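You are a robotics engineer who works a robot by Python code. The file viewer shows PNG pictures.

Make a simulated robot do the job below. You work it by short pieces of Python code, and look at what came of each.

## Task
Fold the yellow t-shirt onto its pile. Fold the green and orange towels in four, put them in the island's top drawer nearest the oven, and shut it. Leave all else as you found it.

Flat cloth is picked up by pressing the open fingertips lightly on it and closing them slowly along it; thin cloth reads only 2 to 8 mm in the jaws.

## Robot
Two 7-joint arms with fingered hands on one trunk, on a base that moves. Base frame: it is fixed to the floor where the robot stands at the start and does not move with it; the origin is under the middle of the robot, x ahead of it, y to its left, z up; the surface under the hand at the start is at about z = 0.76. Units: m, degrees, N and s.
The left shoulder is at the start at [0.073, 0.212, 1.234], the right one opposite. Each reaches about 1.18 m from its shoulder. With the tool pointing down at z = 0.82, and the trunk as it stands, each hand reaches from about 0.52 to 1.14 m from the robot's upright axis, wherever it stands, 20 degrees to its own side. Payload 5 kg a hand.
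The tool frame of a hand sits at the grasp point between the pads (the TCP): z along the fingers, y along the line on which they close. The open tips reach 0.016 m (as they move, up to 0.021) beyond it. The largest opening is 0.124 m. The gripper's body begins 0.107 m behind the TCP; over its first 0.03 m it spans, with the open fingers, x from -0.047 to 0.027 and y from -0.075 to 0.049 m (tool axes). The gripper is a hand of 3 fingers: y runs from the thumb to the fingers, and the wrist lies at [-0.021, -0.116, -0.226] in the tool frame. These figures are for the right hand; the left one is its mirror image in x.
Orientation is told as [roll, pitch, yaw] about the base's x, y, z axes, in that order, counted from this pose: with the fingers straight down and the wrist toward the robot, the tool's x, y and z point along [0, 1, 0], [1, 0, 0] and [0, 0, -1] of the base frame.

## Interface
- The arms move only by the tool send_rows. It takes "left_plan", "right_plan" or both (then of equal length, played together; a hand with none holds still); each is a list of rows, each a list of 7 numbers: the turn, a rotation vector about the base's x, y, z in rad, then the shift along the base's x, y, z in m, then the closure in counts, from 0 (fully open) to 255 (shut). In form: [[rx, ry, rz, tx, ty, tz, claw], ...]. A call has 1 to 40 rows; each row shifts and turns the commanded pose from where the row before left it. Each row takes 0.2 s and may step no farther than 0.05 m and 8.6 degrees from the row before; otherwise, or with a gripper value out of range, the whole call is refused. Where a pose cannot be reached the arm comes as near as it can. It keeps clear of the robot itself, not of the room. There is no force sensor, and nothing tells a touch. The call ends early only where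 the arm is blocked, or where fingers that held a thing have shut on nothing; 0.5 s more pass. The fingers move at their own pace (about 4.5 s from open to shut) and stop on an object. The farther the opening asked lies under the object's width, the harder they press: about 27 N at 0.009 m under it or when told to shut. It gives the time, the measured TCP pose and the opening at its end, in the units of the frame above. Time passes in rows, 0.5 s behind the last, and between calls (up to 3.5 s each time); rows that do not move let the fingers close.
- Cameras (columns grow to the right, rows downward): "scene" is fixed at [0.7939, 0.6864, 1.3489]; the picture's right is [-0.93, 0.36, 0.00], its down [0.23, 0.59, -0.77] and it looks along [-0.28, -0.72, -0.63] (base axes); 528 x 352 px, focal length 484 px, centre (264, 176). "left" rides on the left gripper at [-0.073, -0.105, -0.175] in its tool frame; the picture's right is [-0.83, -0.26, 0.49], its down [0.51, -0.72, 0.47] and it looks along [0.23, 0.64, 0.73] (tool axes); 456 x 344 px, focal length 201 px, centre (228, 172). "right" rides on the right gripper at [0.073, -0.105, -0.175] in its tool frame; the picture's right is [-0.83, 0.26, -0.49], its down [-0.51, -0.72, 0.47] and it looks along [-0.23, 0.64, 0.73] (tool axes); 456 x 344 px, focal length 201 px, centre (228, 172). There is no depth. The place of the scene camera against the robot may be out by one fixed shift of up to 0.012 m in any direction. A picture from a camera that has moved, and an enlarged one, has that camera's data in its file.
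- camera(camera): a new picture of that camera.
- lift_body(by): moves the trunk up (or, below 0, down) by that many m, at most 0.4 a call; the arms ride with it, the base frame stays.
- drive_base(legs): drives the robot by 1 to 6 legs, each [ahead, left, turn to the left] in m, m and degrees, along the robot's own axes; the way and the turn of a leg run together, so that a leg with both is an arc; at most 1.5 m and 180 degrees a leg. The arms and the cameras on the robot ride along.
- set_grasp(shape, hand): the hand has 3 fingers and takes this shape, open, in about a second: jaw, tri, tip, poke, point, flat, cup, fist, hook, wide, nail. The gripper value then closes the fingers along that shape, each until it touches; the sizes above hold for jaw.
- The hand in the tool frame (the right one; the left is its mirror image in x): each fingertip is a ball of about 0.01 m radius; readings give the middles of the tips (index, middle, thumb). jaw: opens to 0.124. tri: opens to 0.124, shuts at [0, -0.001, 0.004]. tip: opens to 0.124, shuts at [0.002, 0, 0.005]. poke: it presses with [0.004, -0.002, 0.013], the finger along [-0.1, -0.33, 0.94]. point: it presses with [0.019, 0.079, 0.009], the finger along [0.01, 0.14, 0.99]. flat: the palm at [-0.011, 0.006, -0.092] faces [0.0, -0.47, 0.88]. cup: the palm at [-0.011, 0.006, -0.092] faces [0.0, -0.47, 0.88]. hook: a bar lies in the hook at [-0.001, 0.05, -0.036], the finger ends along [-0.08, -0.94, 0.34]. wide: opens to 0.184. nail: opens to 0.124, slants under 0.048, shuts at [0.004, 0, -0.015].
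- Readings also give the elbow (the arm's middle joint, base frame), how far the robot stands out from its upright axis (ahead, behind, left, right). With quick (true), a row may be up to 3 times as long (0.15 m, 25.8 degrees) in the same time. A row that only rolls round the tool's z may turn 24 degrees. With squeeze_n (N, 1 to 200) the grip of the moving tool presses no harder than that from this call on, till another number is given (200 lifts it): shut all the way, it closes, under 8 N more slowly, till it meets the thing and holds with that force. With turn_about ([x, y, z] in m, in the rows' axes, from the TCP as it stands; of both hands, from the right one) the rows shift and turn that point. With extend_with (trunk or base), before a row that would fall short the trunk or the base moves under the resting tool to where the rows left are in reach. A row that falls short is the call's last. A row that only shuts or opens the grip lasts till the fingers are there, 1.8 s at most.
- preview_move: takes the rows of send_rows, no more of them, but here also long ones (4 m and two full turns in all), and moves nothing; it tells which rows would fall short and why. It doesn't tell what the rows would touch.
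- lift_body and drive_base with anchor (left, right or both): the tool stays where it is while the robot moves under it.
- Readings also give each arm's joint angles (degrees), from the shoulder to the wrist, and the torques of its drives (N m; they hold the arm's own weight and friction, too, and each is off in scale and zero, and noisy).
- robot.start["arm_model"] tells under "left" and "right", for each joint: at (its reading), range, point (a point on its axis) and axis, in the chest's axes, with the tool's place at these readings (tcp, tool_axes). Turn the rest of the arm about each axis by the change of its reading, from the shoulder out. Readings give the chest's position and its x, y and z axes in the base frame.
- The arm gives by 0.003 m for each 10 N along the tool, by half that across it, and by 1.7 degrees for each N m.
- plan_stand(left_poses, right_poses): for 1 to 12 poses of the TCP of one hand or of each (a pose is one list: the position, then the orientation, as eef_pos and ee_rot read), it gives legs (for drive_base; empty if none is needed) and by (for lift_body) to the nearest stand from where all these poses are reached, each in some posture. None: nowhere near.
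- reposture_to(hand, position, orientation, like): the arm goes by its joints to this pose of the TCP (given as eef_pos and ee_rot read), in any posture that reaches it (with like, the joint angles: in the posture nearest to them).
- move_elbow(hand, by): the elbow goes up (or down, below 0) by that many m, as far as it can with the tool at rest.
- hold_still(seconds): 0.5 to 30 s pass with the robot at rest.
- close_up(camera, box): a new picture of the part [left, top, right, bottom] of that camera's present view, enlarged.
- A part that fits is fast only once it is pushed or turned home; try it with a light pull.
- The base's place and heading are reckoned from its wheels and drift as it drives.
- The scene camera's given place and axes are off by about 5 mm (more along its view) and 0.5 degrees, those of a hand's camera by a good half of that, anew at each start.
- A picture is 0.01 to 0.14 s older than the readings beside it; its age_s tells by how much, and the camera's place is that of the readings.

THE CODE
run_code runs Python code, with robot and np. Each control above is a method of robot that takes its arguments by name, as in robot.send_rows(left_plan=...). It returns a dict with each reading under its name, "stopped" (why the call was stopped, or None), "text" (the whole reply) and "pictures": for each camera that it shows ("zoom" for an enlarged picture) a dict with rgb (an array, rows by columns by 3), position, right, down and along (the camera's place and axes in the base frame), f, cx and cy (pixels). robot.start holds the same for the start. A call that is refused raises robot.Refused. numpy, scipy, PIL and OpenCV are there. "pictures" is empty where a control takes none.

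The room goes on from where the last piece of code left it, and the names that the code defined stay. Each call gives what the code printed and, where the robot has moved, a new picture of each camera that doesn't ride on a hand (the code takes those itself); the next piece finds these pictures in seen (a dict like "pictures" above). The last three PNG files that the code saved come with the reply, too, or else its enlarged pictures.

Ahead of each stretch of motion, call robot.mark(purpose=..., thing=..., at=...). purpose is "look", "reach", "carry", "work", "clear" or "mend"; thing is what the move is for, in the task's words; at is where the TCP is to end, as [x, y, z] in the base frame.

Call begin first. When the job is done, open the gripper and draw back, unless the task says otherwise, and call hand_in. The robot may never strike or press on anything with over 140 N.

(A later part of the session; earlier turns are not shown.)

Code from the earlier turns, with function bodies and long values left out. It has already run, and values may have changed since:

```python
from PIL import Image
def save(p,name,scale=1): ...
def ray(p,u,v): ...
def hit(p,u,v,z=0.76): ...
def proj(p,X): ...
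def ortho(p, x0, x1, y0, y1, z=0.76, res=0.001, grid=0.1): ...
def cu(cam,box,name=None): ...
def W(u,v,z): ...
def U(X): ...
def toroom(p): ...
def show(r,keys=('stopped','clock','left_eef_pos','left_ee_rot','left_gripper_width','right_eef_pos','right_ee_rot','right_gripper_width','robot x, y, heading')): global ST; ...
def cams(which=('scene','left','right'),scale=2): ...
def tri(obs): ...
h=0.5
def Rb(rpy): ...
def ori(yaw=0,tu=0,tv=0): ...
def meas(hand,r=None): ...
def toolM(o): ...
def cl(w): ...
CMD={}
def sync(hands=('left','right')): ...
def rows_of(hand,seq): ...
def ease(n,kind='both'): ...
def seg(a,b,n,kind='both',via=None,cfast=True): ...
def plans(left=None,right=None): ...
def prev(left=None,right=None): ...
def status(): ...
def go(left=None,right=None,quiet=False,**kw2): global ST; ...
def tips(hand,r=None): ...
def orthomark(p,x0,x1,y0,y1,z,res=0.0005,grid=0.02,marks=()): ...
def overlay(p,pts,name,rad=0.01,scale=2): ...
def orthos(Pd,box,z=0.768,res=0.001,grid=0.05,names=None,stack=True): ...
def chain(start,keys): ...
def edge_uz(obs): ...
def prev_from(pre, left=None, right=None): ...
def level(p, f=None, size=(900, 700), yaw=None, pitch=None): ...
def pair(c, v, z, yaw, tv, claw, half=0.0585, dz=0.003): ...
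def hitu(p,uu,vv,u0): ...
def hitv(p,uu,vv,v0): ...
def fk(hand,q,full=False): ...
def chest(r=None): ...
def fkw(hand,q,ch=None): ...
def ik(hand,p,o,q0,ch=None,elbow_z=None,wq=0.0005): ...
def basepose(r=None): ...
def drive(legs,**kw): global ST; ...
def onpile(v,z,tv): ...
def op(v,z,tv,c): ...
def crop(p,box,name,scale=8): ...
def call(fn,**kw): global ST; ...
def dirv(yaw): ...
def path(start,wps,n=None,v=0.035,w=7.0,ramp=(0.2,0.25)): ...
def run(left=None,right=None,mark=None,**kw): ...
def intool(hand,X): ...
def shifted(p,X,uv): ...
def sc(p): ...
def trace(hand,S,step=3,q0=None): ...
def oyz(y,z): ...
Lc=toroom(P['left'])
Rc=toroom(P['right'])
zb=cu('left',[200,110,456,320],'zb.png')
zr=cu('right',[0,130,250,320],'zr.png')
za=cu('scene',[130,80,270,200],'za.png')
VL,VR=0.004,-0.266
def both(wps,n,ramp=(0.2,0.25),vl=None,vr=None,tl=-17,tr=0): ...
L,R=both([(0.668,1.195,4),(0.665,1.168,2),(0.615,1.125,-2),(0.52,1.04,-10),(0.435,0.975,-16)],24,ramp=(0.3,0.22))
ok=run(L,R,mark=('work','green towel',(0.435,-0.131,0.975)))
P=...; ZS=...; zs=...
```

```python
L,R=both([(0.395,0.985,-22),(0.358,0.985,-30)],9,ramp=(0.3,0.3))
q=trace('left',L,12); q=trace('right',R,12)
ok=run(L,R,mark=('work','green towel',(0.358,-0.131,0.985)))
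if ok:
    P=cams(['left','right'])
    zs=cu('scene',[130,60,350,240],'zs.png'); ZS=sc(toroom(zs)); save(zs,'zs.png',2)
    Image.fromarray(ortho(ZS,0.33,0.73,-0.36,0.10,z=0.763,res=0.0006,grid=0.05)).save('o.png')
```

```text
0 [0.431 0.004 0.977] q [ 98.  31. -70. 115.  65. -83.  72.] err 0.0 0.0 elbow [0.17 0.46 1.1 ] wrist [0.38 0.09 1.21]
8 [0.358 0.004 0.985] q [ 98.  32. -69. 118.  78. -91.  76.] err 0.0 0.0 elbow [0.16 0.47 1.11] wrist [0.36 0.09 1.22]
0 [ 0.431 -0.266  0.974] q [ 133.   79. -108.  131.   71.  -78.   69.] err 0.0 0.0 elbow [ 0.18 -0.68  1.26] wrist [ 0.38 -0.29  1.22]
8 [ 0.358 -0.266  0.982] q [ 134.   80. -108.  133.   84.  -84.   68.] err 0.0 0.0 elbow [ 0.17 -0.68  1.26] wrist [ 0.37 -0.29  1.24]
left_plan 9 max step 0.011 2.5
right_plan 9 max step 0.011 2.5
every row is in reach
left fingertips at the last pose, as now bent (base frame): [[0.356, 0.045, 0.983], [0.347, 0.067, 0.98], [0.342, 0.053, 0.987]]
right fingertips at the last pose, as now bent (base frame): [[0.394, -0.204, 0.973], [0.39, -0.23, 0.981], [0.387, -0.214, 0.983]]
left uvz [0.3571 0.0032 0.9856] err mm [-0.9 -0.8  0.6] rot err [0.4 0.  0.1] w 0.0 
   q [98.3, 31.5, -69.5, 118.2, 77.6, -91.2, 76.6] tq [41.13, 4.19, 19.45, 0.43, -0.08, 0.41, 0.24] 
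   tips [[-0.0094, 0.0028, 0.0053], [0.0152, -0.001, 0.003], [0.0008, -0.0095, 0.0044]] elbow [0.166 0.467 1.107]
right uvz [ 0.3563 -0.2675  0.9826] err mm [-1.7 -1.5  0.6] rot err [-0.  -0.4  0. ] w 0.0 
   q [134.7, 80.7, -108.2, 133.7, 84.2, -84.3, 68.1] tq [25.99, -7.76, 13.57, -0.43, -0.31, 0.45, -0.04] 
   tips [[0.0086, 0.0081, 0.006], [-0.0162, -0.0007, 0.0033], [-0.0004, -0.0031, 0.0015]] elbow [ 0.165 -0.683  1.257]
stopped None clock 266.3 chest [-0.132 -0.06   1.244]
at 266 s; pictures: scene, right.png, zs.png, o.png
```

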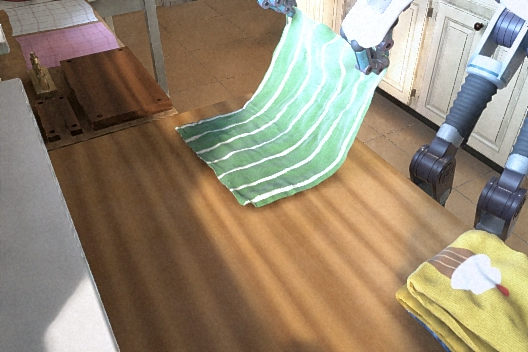

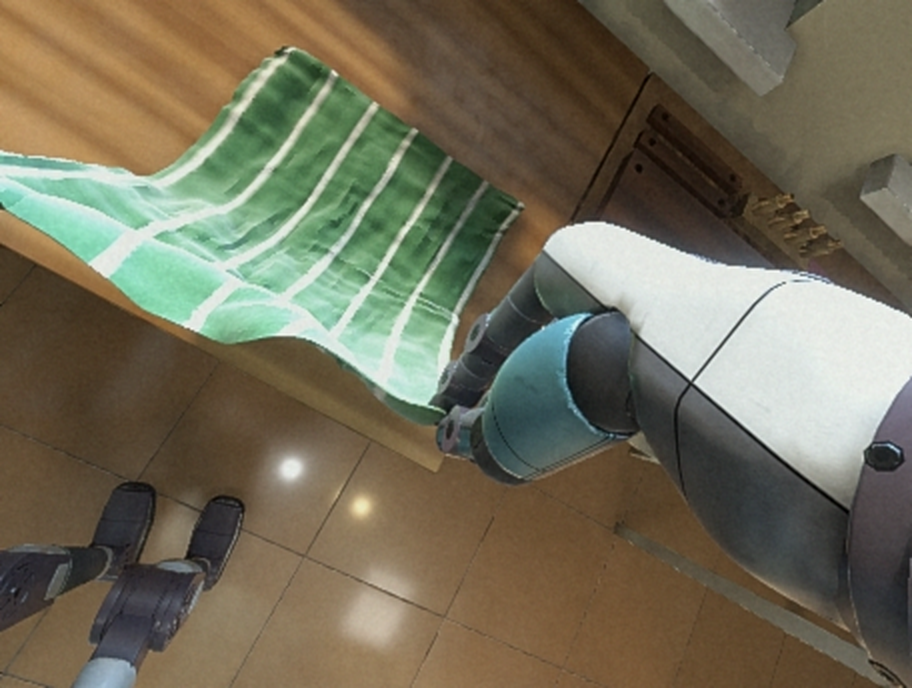

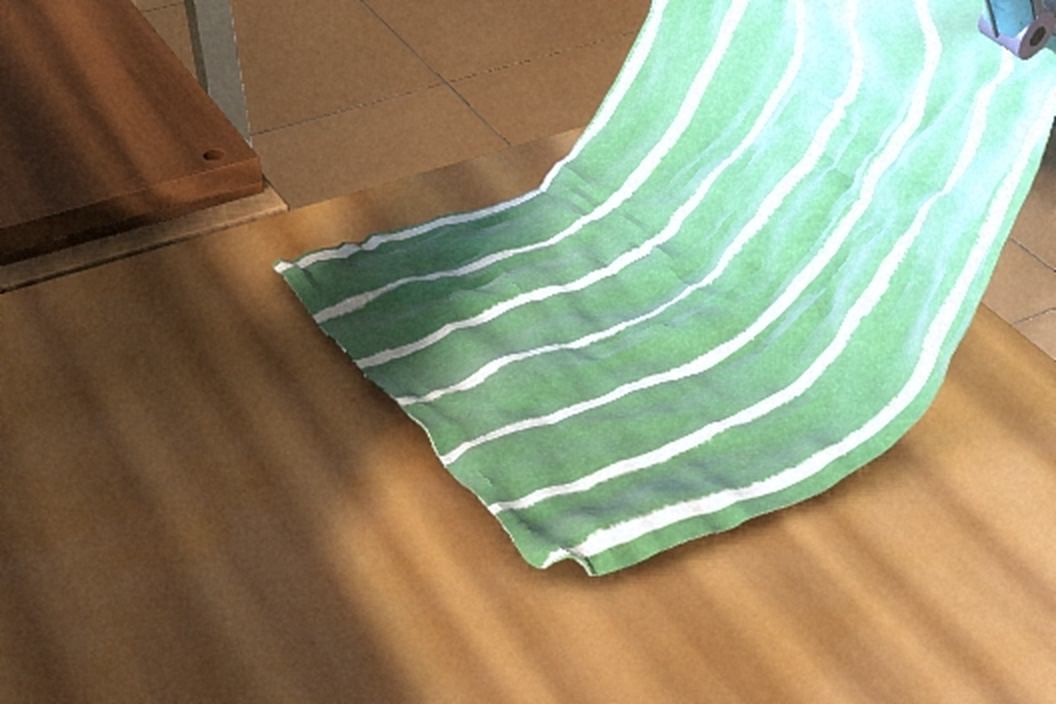

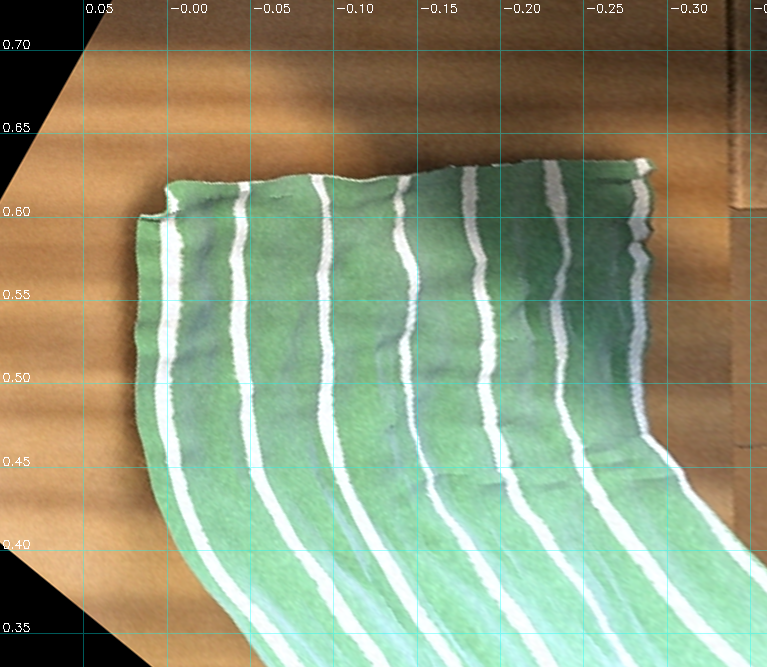

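```python
def both2(wl,wr,n,ramp=(0.2,0.25),tl=-17,tr=0):
    L=path(CMD['left'],[((u,v,z),ori(0,tu,0)*ori(0,0,tl),255.) for u,v,z,tu in wl],n=n,ramp=ramp,w=100)
    R=path(CMD['right'],[((u,v,z),ori(0,tu,0)*ori(0,0,tr),255.) for u,v,z,tu in wr],n=n,ramp=ramp,w=100)
    return L,R
L,R=both2([(0.395,0.003,0.955,-26),(0.485,0.003,0.887,-24),(0.558,0.003,0.827,-28),(0.592,0.003,0.800,-32)],
          [(0.398,-0.269,0.952,-26),(0.492,-0.271,0.884,-24),(0.568,-0.272,0.823,-28),(0.603,-0.272,0.795,-32)],20,ramp=(0.25,0.3),tl=-12,tr=0)
ok=run(L,R,mark=('work','green towel',(0.597,-0.134,0.797)))
if ok:
    P=cams(['left','right'])
    zs=cu('scene',[140,60,360,240],'zs.png'); ZS=sc(toroom(zs)); save(zs,'zs.png',2)
    save(P['left'],'left.png',2); save(P['right'],'right.png',2)
```

```text
left_plan 20 max step 0.019 2.0
right_plan 20 max step 0.02 1.2
every row is in reach
left fingertips at the last pose, as now bent (base frame): [[0.587, 0.078, 0.797], [0.579, 0.101, 0.796], [0.574, 0.086, 0.803]]
right fingertips at the last pose, as now bent (base frame): [[0.637, -0.174, 0.786], [0.635, -0.2, 0.794], [0.631, -0.184, 0.795]]
left uvz [0.5909 0.0015 0.8009] err mm [-1.1 -1.5  0.9] rot err [ 0.3 -0.3 -0. ] w 0.0 
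   q [95.5, 11.6, -76.7, 68.3, 70.3, -79.2, 45.8] tq [51.62, 1.77, 17.85, 3.5, 0.02, 0.41, 0.31] 
   tips [[-0.0098, 0.0042, 0.0048], [0.0152, -0.001, 0.003], [0.0008, -0.0095, 0.0044]] elbow [0.244 0.322 1.063]
right uvz [ 0.6017 -0.2738  0.7956] err mm [-1.3 -1.8  0.6] rot err [-0.2  0.1 -0.1] w 0.0 
   q [118.1, 57.5, -113.8, 88.6, 86.9, -63.4, 47.6] tq [45.4, -0.81, 14.28, -0.55, -0.18, 0.43, -0.04] 
   tips [[0.0086, 0.0081, 0.006], [-0.0162, -0.0007, 0.0033], [-0.0004, -0.0031, 0.0015]] elbow [ 0.314 -0.56   1.223]
stopped None clock 270.8 chest [-0.132 -0.061  1.244]
at 271 s; pictures: scene, zs.png, left.png, right.png
```

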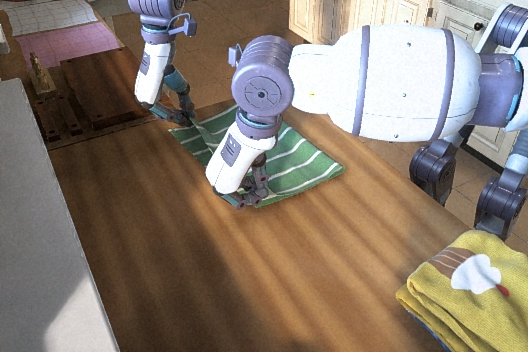

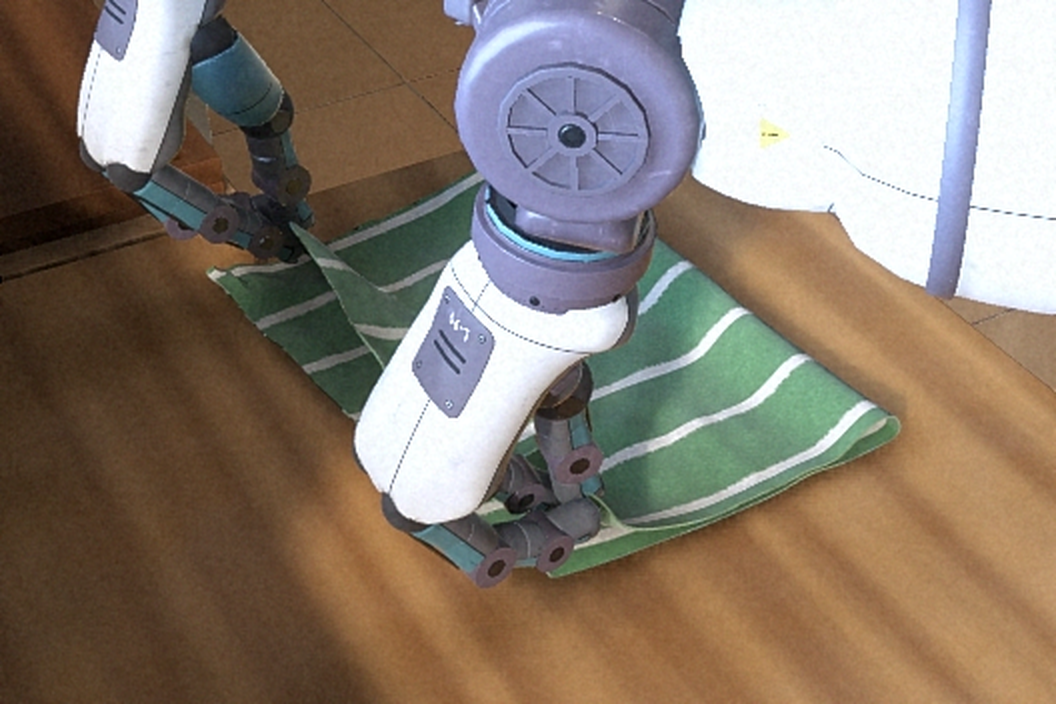

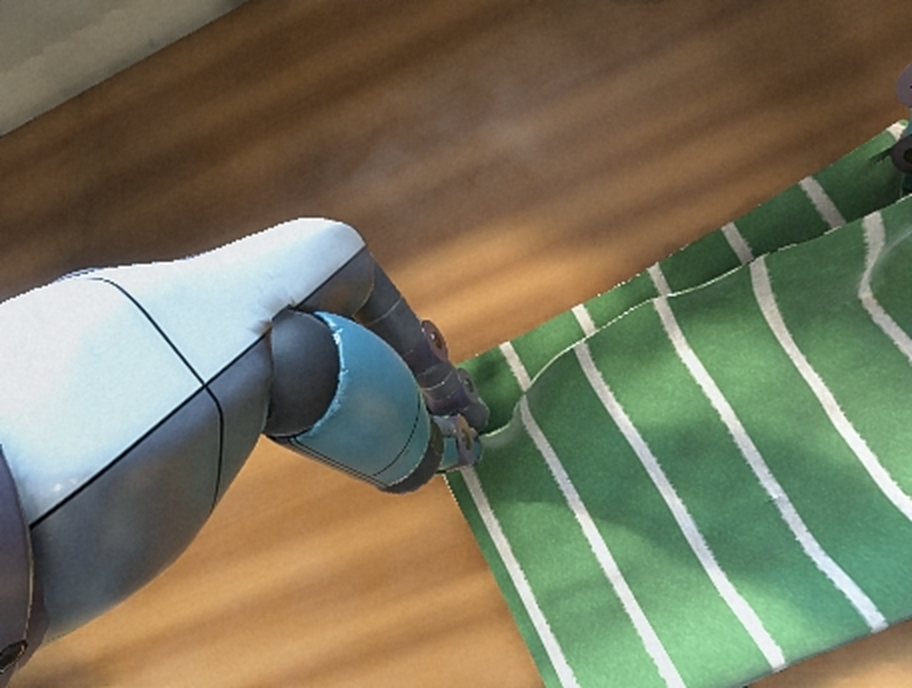

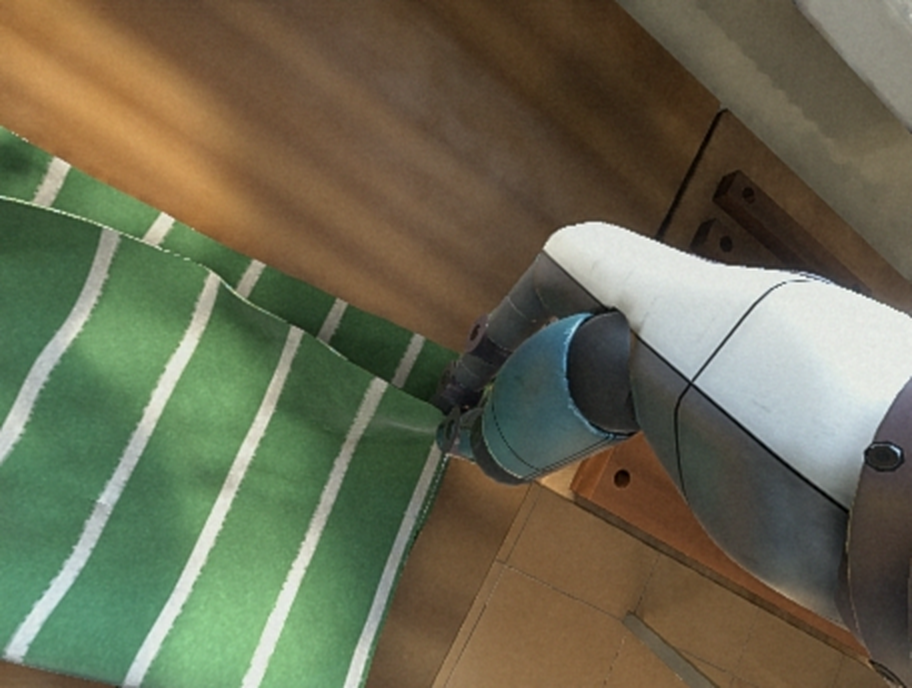

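```python
Lc=toroom(P['left']); Rc=toroom(P['right'])
for a,b in [((580,342),(110,232)),((660,298),(214,275)),((756,258),(297,330)),((875,213),(380,380))]:
    print('top',tri([(Lc,a[0]*h,a[1]*h),(Rc,b[0]*h,b[1]*h)]))
for a,b in [((506,343),(62,160)),((578,306),(168,215)),((655,266),(258,263)),((728,226),(342,302)),((805,180),(420,337))]:
    print('low',tri([(Lc,a[0]*h,a[1]*h),(Rc,b[0]*h,b[1]*h)]))
for a in [(675,688),(780,668),(880,628)]: print('fold',hit(Lc,a[0]*h,a[1]*h,0.772))
for a in [(15,660),(135,686)]: print('fold',hit(Rc,a[0]*h,a[1]*h,0.772))
```

```text
top (array([ 0.6046245 , -0.08203268,  0.77434766]), [[1.0, 1.8], [1.3, -2.1]])
top (array([ 0.61012226, -0.13072991,  0.780818  ]), [[0.8, 1.3], [0.9, -1.5]])
top (array([ 0.60769034, -0.17773422,  0.79325374]), [[1.6, 2.4], [1.5, -2.7]])
top (array([ 0.60524028, -0.22244214,  0.81038545]), [[1.3, 1.8], [1.0, -1.9]])
low (array([ 0.62284609, -0.0428853 ,  0.76359447]), [[0.7, 1.3], [1.0, -1.6]])
low (array([ 0.62584886, -0.0922694 ,  0.76370248]), [[0.8, 1.5], [1.0, -1.8]])
low (array([ 0.62803195, -0.14107322,  0.76976533]), [[1.2, 2.1], [1.3, -2.3]])
low (array([ 0.6325683 , -0.18748247,  0.77032519]), [[1.1, 2.0], [1.1, -2.1]])
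low (array([ 0.63826731, -0.23450147,  0.77265905]), [[1.3, 2.4], [1.2, -2.3]])
fold [ 0.42045398 -0.05016238  0.772     ]
fold [ 0.41343079 -0.10325764  0.772     ]
fold [ 0.41585086 -0.15617301  0.772     ]
fold [ 0.41836512 -0.14967012  0.772     ]
fold [ 0.4221145  -0.19972873  0.772     ]
at 271 s; pictures: none, as the robot has not moved
```

```python
oL0,oR0=CMD['left'][1],CMD['right'][1]
oLm=ori(-90,2); oRm=ori(90,0); CW=cl(0.054)
L=chain(CMD['left'],[((0.610,-0.004,0.794),oL0,255.,4,'both'),((0.612,-0.004,0.798),oL0,cl(0.02),3,'lin')])
R=chain(CMD['right'],[((0.618,-0.281,0.788),oR0,255.,4,'both'),((0.620,-0.281,0.792),oR0,cl(0.02),3,'lin')])
L+=path(L[-1],[((0.645,-0.004,0.812),oL0,cl(0.025)),((0.63,0.0,0.86),ori(-15,-15,-6),CW),((0.50,-0.04,0.885),ori(-60,-3),CW),((0.458,-0.13,0.86),oLm,CW)],n=22)
R+=path(R[-1],[((0.653,-0.281,0.806),oR0,cl(0.025)),((0.66,-0.28,0.85),ori(15,-18),CW),((0.635,-0.23,0.875),ori(60,-5),CW),((0.592,-0.145,0.855),oRm,CW)],n=22)
q=trace('left',L,7); q=trace('right',R,7)
ok=run(L,R,mark=('reach','green towel',(0.525,-0.138,0.78)))
if ok:
    P=cams(['left','right'])
    zs=cu('scene',[140,60,360,240],'zs.png'); ZS=sc(toroom(zs)); save(zs,'zs.png',2)
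    save(P['left'],'left.png',2); save(P['right'],'right.png',2)
```

```text
0 [0.595 0.002 0.799] q [ 95.  11. -77.  67.  71. -79.  45.] err 0.0 0.0 elbow [0.25 0.32 1.06] wrist [0.61 0.07 1.04]
7 [ 0.622 -0.004  0.801] q [ 97.   8. -76.  60.  71. -79.  42.] err 0.0 0.0 elbow [0.26 0.29 1.07] wrist [0.64 0.06 1.05]
14 [ 0.623 -0.001  0.864] q [ 98.  16. -75.  77.  67. -67.  26.] err 0.0 0.0 elbow [0.23 0.36 1.08] wrist [0.58 0.08 1.1 ]
21 [ 0.498 -0.042  0.885] q [ 95.  24. -75.  98.  76. -62.  -6.] err 0.0 0.0 elbow [0.2  0.41 1.07] wrist [0.47 0.07 1.11]
28 [ 0.458 -0.13   0.86 ] q [ 93.  16. -78.  95.  85. -64. -34.] err 0.0 0.0 elbow [0.22 0.35 1.05] wrist [ 0.47 -0.01  1.09]
0 [ 0.606 -0.274  0.794] q [ 118.   57. -114.   88.   87.  -63.   47.] err 0.0 0.0 elbow [ 0.32 -0.56  1.22] wrist [ 0.63 -0.3   1.05]
7 [ 0.629 -0.281  0.795] q [ 117.   56. -113.   83.   89.  -63.   44.] err 0.0 0.0 elbow [ 0.32 -0.55  1.22] wrist [ 0.65 -0.3   1.05]
14 [ 0.659 -0.277  0.858] q [ 119.   63. -109.   90.   88.  -50.   21.] err 0.0 0.0 elbow [ 0.29 -0.59  1.23] wrist [ 0.63 -0.34  1.1 ]
21 [ 0.633 -0.225  0.875] q [ 113.   64. -100.   92.  108.  -46.  -29.] err 0.0 0.0 elbow [ 0.28 -0.6   1.21] wrist [ 0.62 -0.34  1.1 ]
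28 [ 0.592 -0.145  0.855] q [109.  58. -97.  92. 115. -51. -54.] err 0.0 0.0 elbow [ 0.31 -0.56  1.19] wrist [ 0.61 -0.26  1.08]
left_plan 29 max step 0.023 6.0
right_plan 29 max step 0.017 5.8
every row is in reach
left fingertips at the last pose, as now bent (base frame): [[0.463, -0.069, 0.855], [0.486, -0.06, 0.858], [0.471, -0.053, 0.857]]
right fingertips at the last pose, as now bent (base frame): [[0.595, -0.053, 0.849], [0.621, -0.058, 0.852], [0.606, -0.063, 0.853]]
left uvz [ 0.4572 -0.132   0.8609] err mm [-0.8 -2.   0.9] rot err [-0.2  0.  -0.1] w 0.0529 
   q [93.6, 15.6, -78.2, 94.5, 85.3, -63.5, -33.7] tq [43.99, 1.37, 20.37, 3.51, 0.66, 0.79, 0.42] 
   tips [[-0.008, 0.0359, 0.0053], [0.0147, 0.0355, 0.0047], [-0.0003, -0.0376, 0.004]] elbow [0.224 0.351 1.051]
right uvz [ 0.5904 -0.1467  0.8554] err mm [-1.6 -1.7  0.4] rot err [ 0.2 -0.1 -0. ] w 0.0508 
   q [109.7, 58.5, -97.8, 92.3, 115.9, -49.9, -55.1] tq [44.45, 2.15, 15.77, 1.72, 1.1, 0.55, 0.08] 
   tips [[0.0095, 0.0361, 0.0046], [-0.0163, 0.0355, 0.0051], [-0.0001, -0.0374, 0.004]] elbow [ 0.307 -0.565  1.192]
stopped None clock 277.4 chest [-0.133 -0.061  1.245]
at 277 s; pictures: scene, zs.png, left.png, right.png
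```

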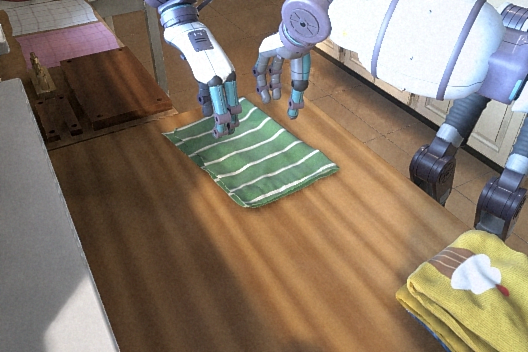

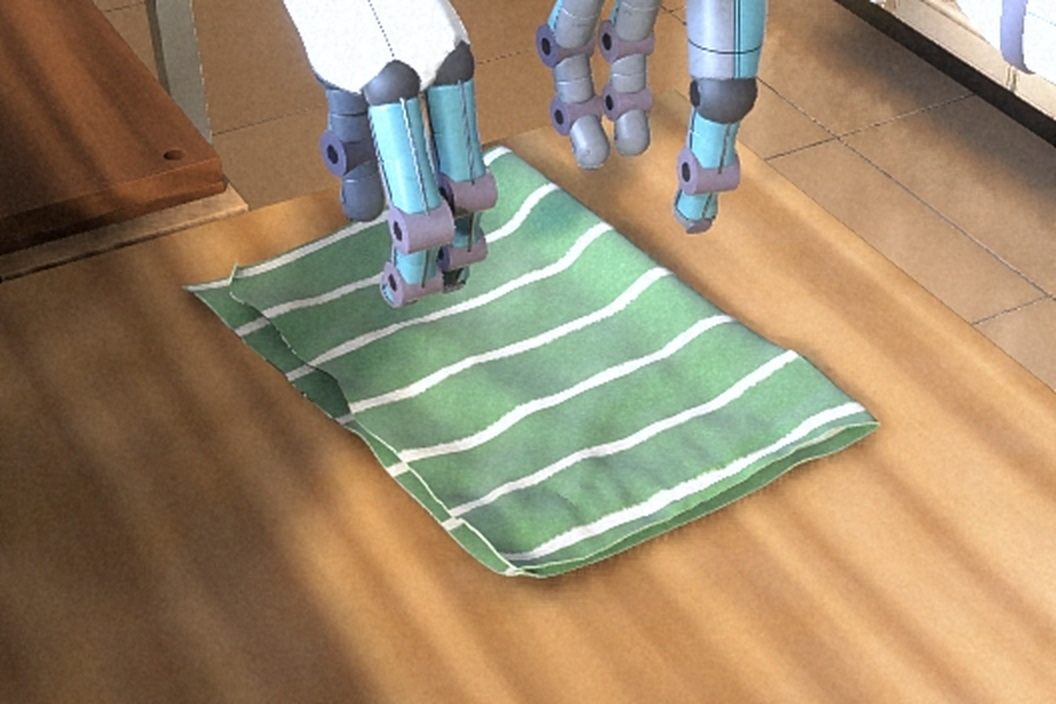

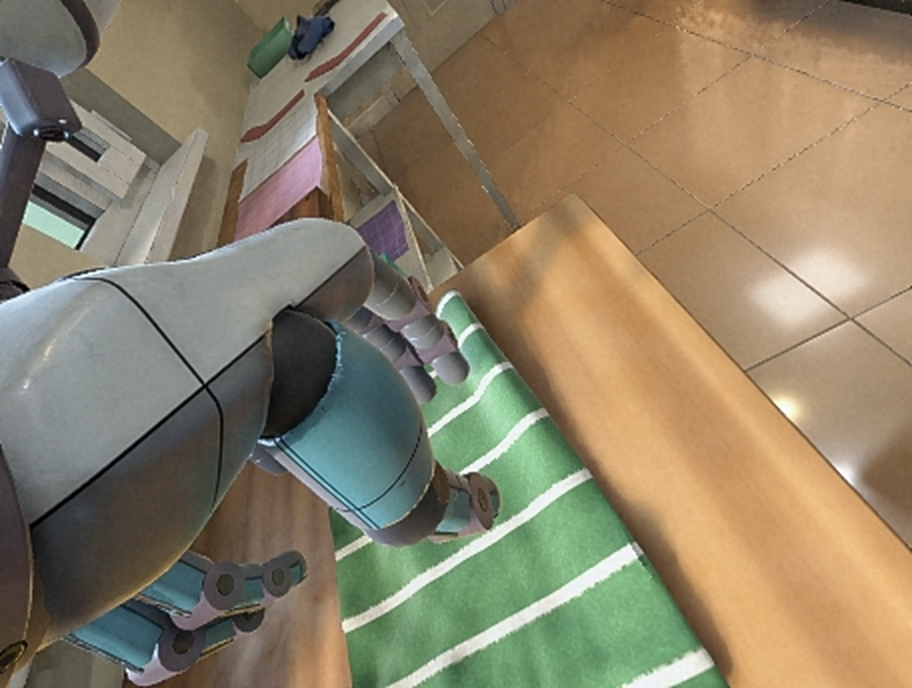

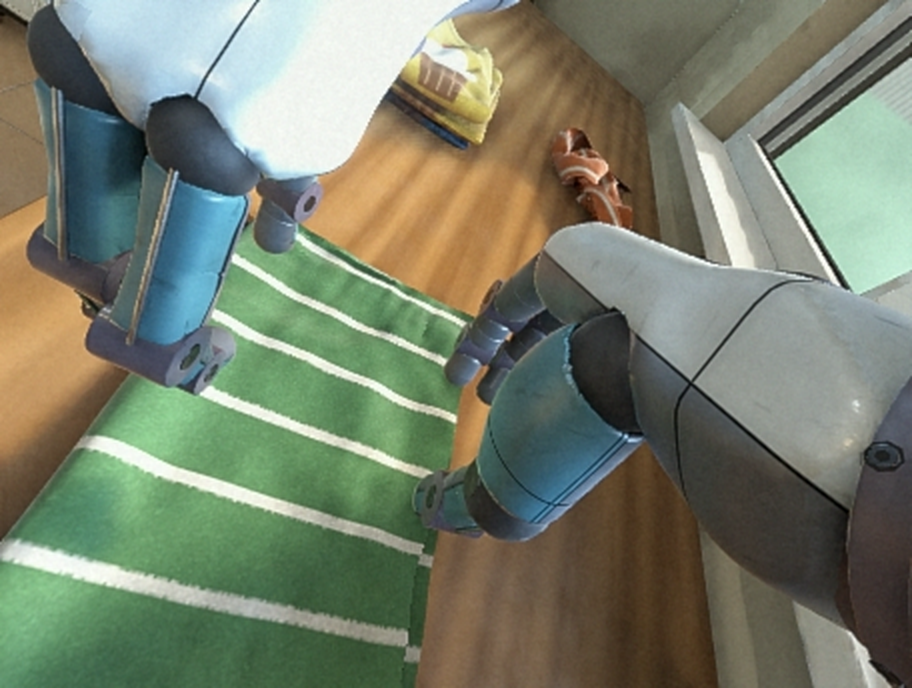

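```python
Lc=toroom(P['left']); Rc=toroom(P['right'])
ims=[ortho(p,0.38,0.68,-0.33,0.05,z=0.769,res=0.0008,grid=0.05) for p in (ZS,Lc,Rc)]
Image.fromarray(np.hstack(ims)).save('o.png')
```

```text
at 277 s; pictures: o.png
```

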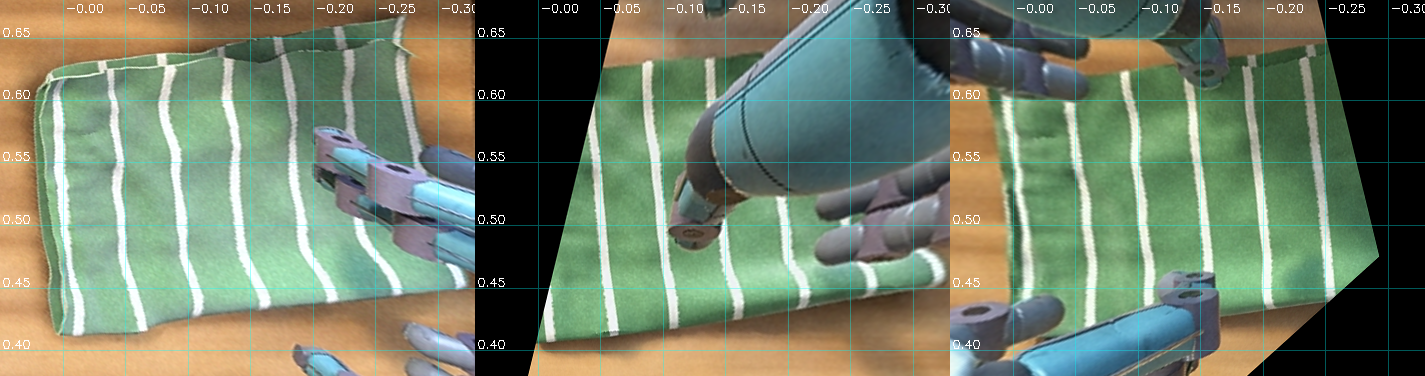

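```python
oLm=ori(-86,0); oRm=ori(94,0)
pL=np.array([0.465,-0.149,0.778]); pR=np.array([0.592,-0.140,0.772])
def pinch(hand,p,o,w,nd=7,nc=10,up=0.0):
    S_=chain(CMD[hand],[(p,o,cl(w),nd,'both',p+[0,0,0.03])])
    S_+=seg(S_[-1],(p,o,255.),nc,'lin',cfast=False)+[(p,o,255.)]*2
    if up: S_+=seg(S_[-1],(p+[0,0,up],o,255.),6,'both')
    return S_
L=pinch('left',pL,oLm,0.054,up=0.055); R=pinch('right',pR,oRm,0.054,up=0.055)
ok=run(L,R,mark=('work','green towel',(0.528,-0.145,0.83)))
if ok:
    P=cams(['left','right'])
    zs=cu('scene',[140,60,360,240],'zs.png'); ZS=sc(toroom(zs)); save(zs,'zs.png',2)
    save(P['left'],'left.png',2); save(P['right'],'right.png',2)
```

```text
left_plan 25 max step 0.016 0.8
right_plan 25 max step 0.016 0.7
every row is in reach
left fingertips at the last pose, as now bent (base frame): [[0.481, -0.118, 0.829], [0.504, -0.113, 0.829], [0.473, -0.044, 0.83]]
right fingertips at the last pose, as now bent (base frame): [[0.588, -0.021, 0.823], [0.613, -0.016, 0.823], [0.613, -0.091, 0.823]]
STOPPED clock: 283.7
left_eef_pos: [0.4812, -0.0811, 0.8344]
left_ee_rot: [0.2, -0.1, -77.9]
left_gripper_width: 0.0
left_shape: jaw
left_fingertips: [[-0.0086, 0.0048, 0.0058], [0.0161, 0.0046, 0.0047], [0.0012, -0.0086, 0.004]]
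left_joint angles: [92.0, 13.3, -79.1, 91.4, 82.8, -61.8, -30.3]
left_joint torques: [43.74, -0.27, 19.76, 3.65, 0.72, 0.77, 0.33]
left_elbow: [0.1771, 0.3621, 1.037]
right_eef_pos: [0.6041, -0.0548, 0.8274]
right_ee_rot: [0.1, -0.2, 102.1]
right_gripper_width: 0.0061
right_shape: jaw
right_fingertips: [[0.0065, 0.015, 0.0043], [-0.0152, 0.0118, 0.0047], [0.0006, -0.0061, 0.0012]]
right_joint angles: [107.2, 56.5, -97.4, 89.5, 117.6, -50.8, -60.8]
right_joint torques: [45.4, 1.59, 15.47, 2.29, 1.31, 0.52, 0.06]
right_elbow: [0.392, -0.502, 1.178]
left joints allow a turn about the tool's z of: [90.0, -120.0]
right joints allow a turn about the tool's z of: [70.0, -130.0]
trunk travel left (down, up): [-0.43, 0.134]
robot x, y, heading: [-0.1723, -0.1004, 23.1]
stands out: [0.79, 0.26, 0.36, 0.67]
chest position: [-0.1225, -0.0789, 1.2446]
chest axes: [[0.8153, 0.3493, -0.4619], [-0.3938, 0.9192, 0.0], [0.4245, 0.1819, 0.887]]
stopped in row 25 (left hand): the held thing left the tool; the commanded pose is now the measured one
left uvz [ 0.4645 -0.1497  0.8344] err mm [-0.5 -0.7  1.4] rot err [-0.1 -0.2 -0.2] w 0.0 
   q [92.0, 13.3, -79.1, 91.4, 82.8, -61.8, -30.3] tq [43.74, -0.27, 19.76, 3.65, 0.72, 0.77, 0.33] 
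   tips [[-0.0086, 0.0048, 0.0058], [0.0161, 0.0046, 0.0047], [0.0012, -0.0086, 0.004]] elbow [0.228 0.333 1.037]
right uvz [ 0.5899 -0.1414  0.8274] err mm [-2.1 -1.4  0.4] rot err [ 0.2  0.1 -0.2] w 0.0061 
   q [107.2, 56.5, -97.4, 89.5, 117.6, -50.8, -60.8] tq [45.4, 1.59, 15.47, 2.29, 1.31, 0.52, 0.06] 
   tips [[0.0065, 0.015, 0.0043], [-0.0152, 0.0118, 0.0047], [0.0006, -0.0061, 0.0012]] elbow [ 0.315 -0.553  1.178]
stopped stopped in row 25 (left hand): the held thing left the tool; the commanded pose is now the measured one clock 283.7 chest [-0.133 -0.06   1.245]
at 285 s; pictures: scene, zs.png, left.png, right.png
```

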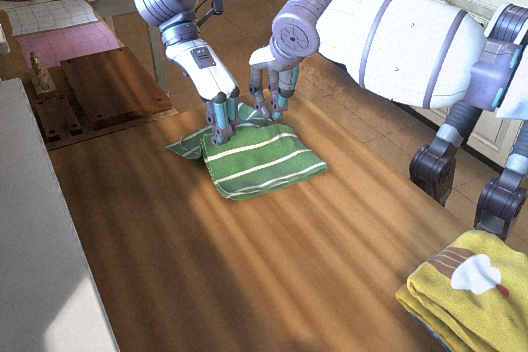

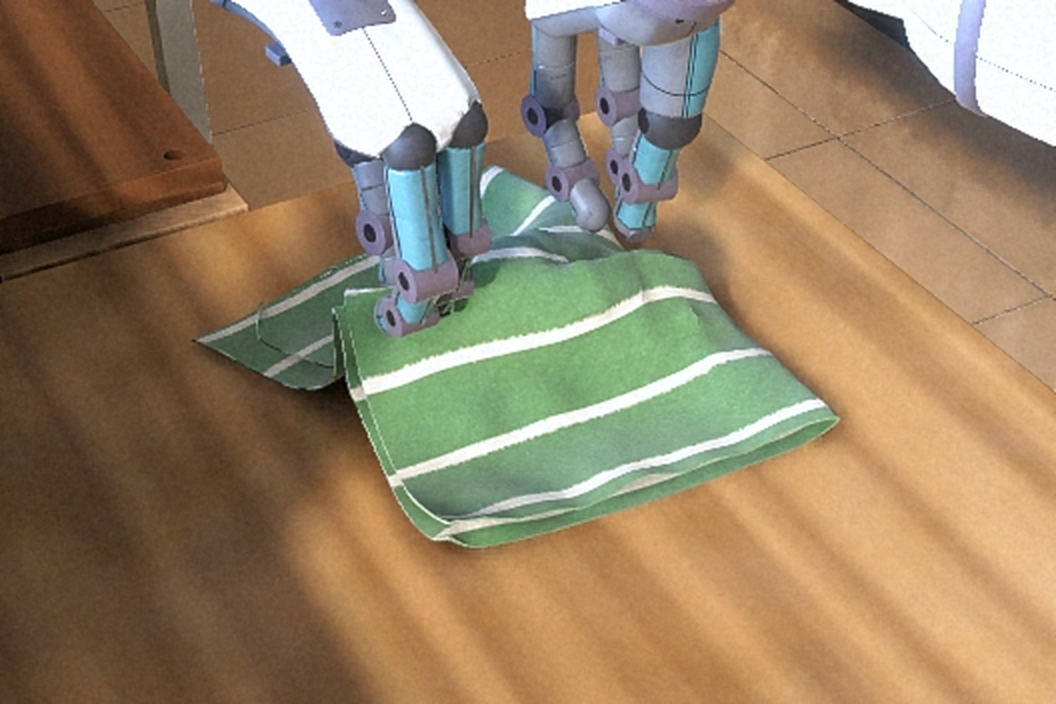

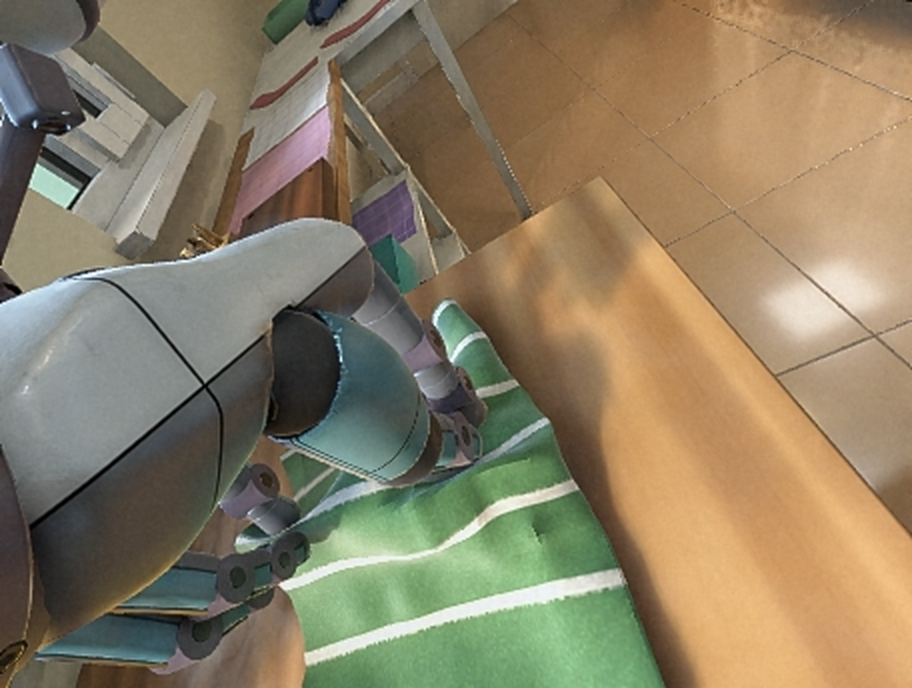

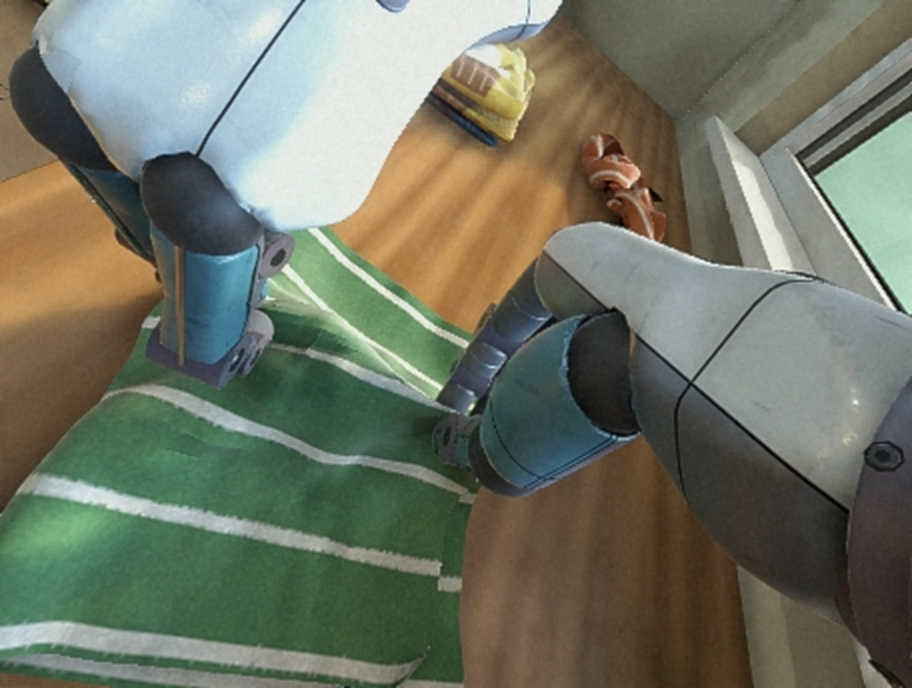

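```python
sync(); CMD['right']=(CMD['right'][0],CMD['right'][1],255.)
Lc=toroom(P['left']); Rc=toroom(P['right'])
print('s3 at fold',tri([(Lc,578*h,485*h),(ZS,712*h,300*h)]))
print('s2 at fold',tri([(Lc,622*h,577*h),(ZS,768*h,353*h)]))
print('s4 at fold',tri([(Lc,550*h,422*h),(ZS,615*h,235*h)]))
print('s5 at fold',tri([(Lc,515*h,384*h),(Rc,143*h,323*h)]),tri([(Lc,515*h,384*h),(Rc,103*h,395*h)]))
print('s6 at fold',tri([(Lc,483*h,336*h),(Rc,22*h,485*h)]))
print('s4 at fold',tri([(Lc,550*h,422*h),(Rc,143*h,323*h)]))
zb=cu('left',[120,140,340,320],'zb.png'); save(zb,'zb.png',2)
zs=cu('scene',[205,90,335,180],'zs.png'); save(zs,'zs.png',2)
```

```text
s3 at fold (array([ 0.4279591 , -0.11942368,  0.77090116]), [[-2.7, -1.4], [2.7, 1.3]])
s2 at fold (array([ 0.42506319, -0.07122872,  0.76693651]), [[-2.3, -1.2], [2.1, 0.7]])
s4 at fold (array([ 0.43985895, -0.17367058,  0.77453373]), [[-13.8, -7.1], [15.4, 9.2]])
s5 at fold (array([ 0.43504837, -0.17147351,  0.80494514]), [[-1.7, 2.8], [-5.5, -0.8]]) (array([ 0.43914225, -0.19492922,  0.77153004]), [[0.3, -0.5], [1.1, 0.1]])
s6 at fold (array([ 0.44781113, -0.23883132,  0.78084498]), [[0.1, -0.2], [0.5, -0.0]])
s4 at fold (array([ 0.42595824, -0.15692408,  0.77496466]), [[0.2, -0.4], [0.6, 0.1]])
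at 287 s; pictures: zb.png, zs.png
```

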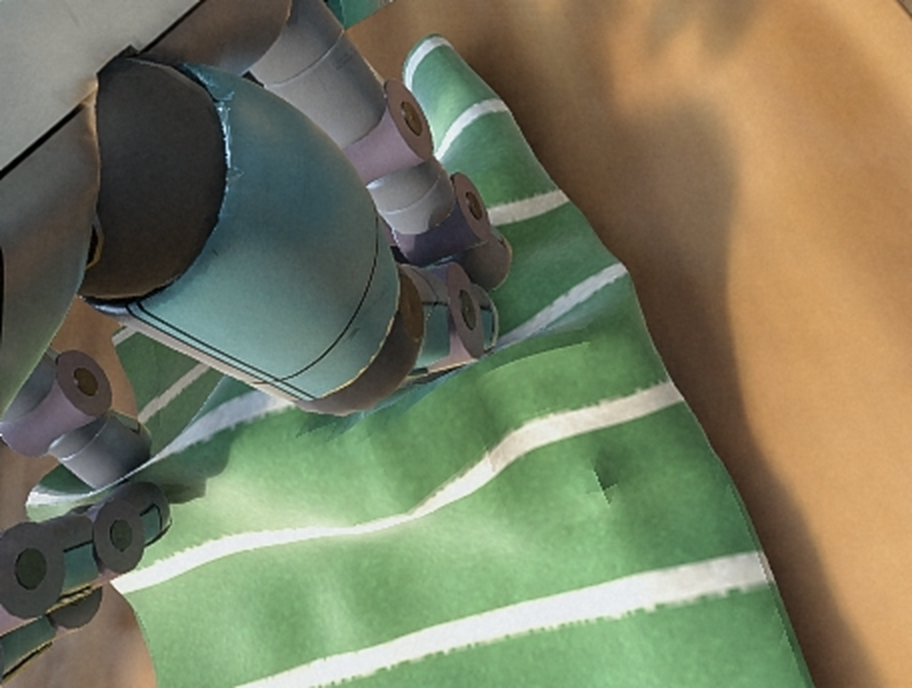

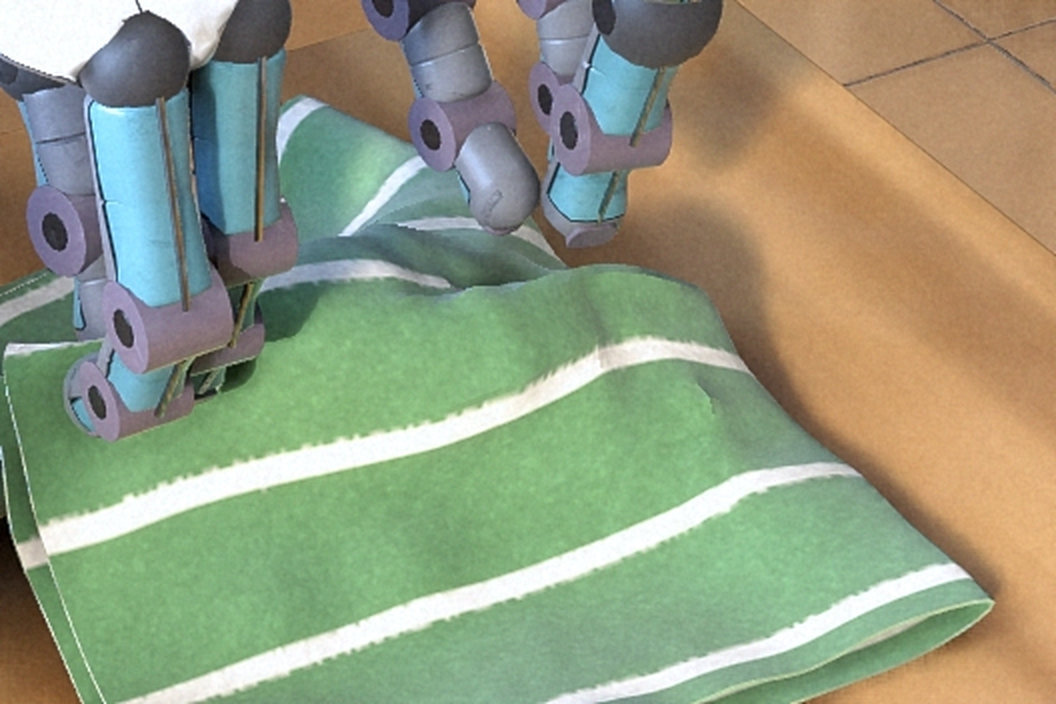

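```python
R=path(CMD['right'],[((0.605,-0.140,0.885),oRm,255.)],n=8)
L=path(CMD['left'],[((0.468,-0.150,0.865),oLm,cl(0.06))],n=8)
ok=run(L,R,mark=('mend','green towel',(0.468,-0.15,0.865)))
P=cams(['right'])
zb=cu('left',[120,140,340,320],'zb.png'); save(zb,'zb.png',2); ZB=toroom(zb)
zs=cu('scene',[175,80,345,200],'zs.png'); save(zs,'zs.png',2); ZS=sc(toroom(zs)); Rc=toroom(P['right'])
```

```text
left_plan 8 max step 0.005 0.0
right_plan 8 max step 0.009 0.0
every row is in reach
left fingertips at the last pose, as now bent (base frame): [[0.475, -0.086, 0.86], [0.501, -0.083, 0.86], [0.484, -0.071, 0.861]]
right fingertips at the last pose, as now bent (base frame): [[0.609, -0.039, 0.881], [0.631, -0.036, 0.881], [0.619, -0.057, 0.883]]
left uvz [ 0.4678 -0.1501  0.8642] err mm [-0.2 -0.1 -0.8] rot err [-0.1 -0.2 -0.3] w 0.0597 
   q [93.7, 13.1, -77.7, 92.2, 83.9, -63.7, -29.1] tq [44.98, 0.49, 20.41, 3.87, 0.73, 0.73, 0.35] 
   tips [[-0.0085, 0.0398, 0.0048], [0.0158, 0.04, 0.0052], [0.0002, -0.0409, 0.0021]] elbow [0.234 0.333 1.05 ]
right uvz [ 0.6049 -0.14    0.8845] err mm [-0.1  0.  -0.5] rot err [ 0.3  0.1 -0.3] w 0.0061 
   q [111.3, 56.6, -96.2, 89.2, 118.6, -55.2, -58.8] tq [46.62, 0.08, 15.49, 2.72, 1.33, 0.43, 0.05] 
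   tips [[0.0065, 0.015, 0.0043], [-0.0152, 0.0118, 0.0047], [0.0006, -0.0061, 0.0012]] elbow [ 0.319 -0.553  1.199]
stopped None clock 291.4 chest [-0.132 -0.061  1.244]
at 292 s; pictures: scene, right.png, zb.png, zs.png
```

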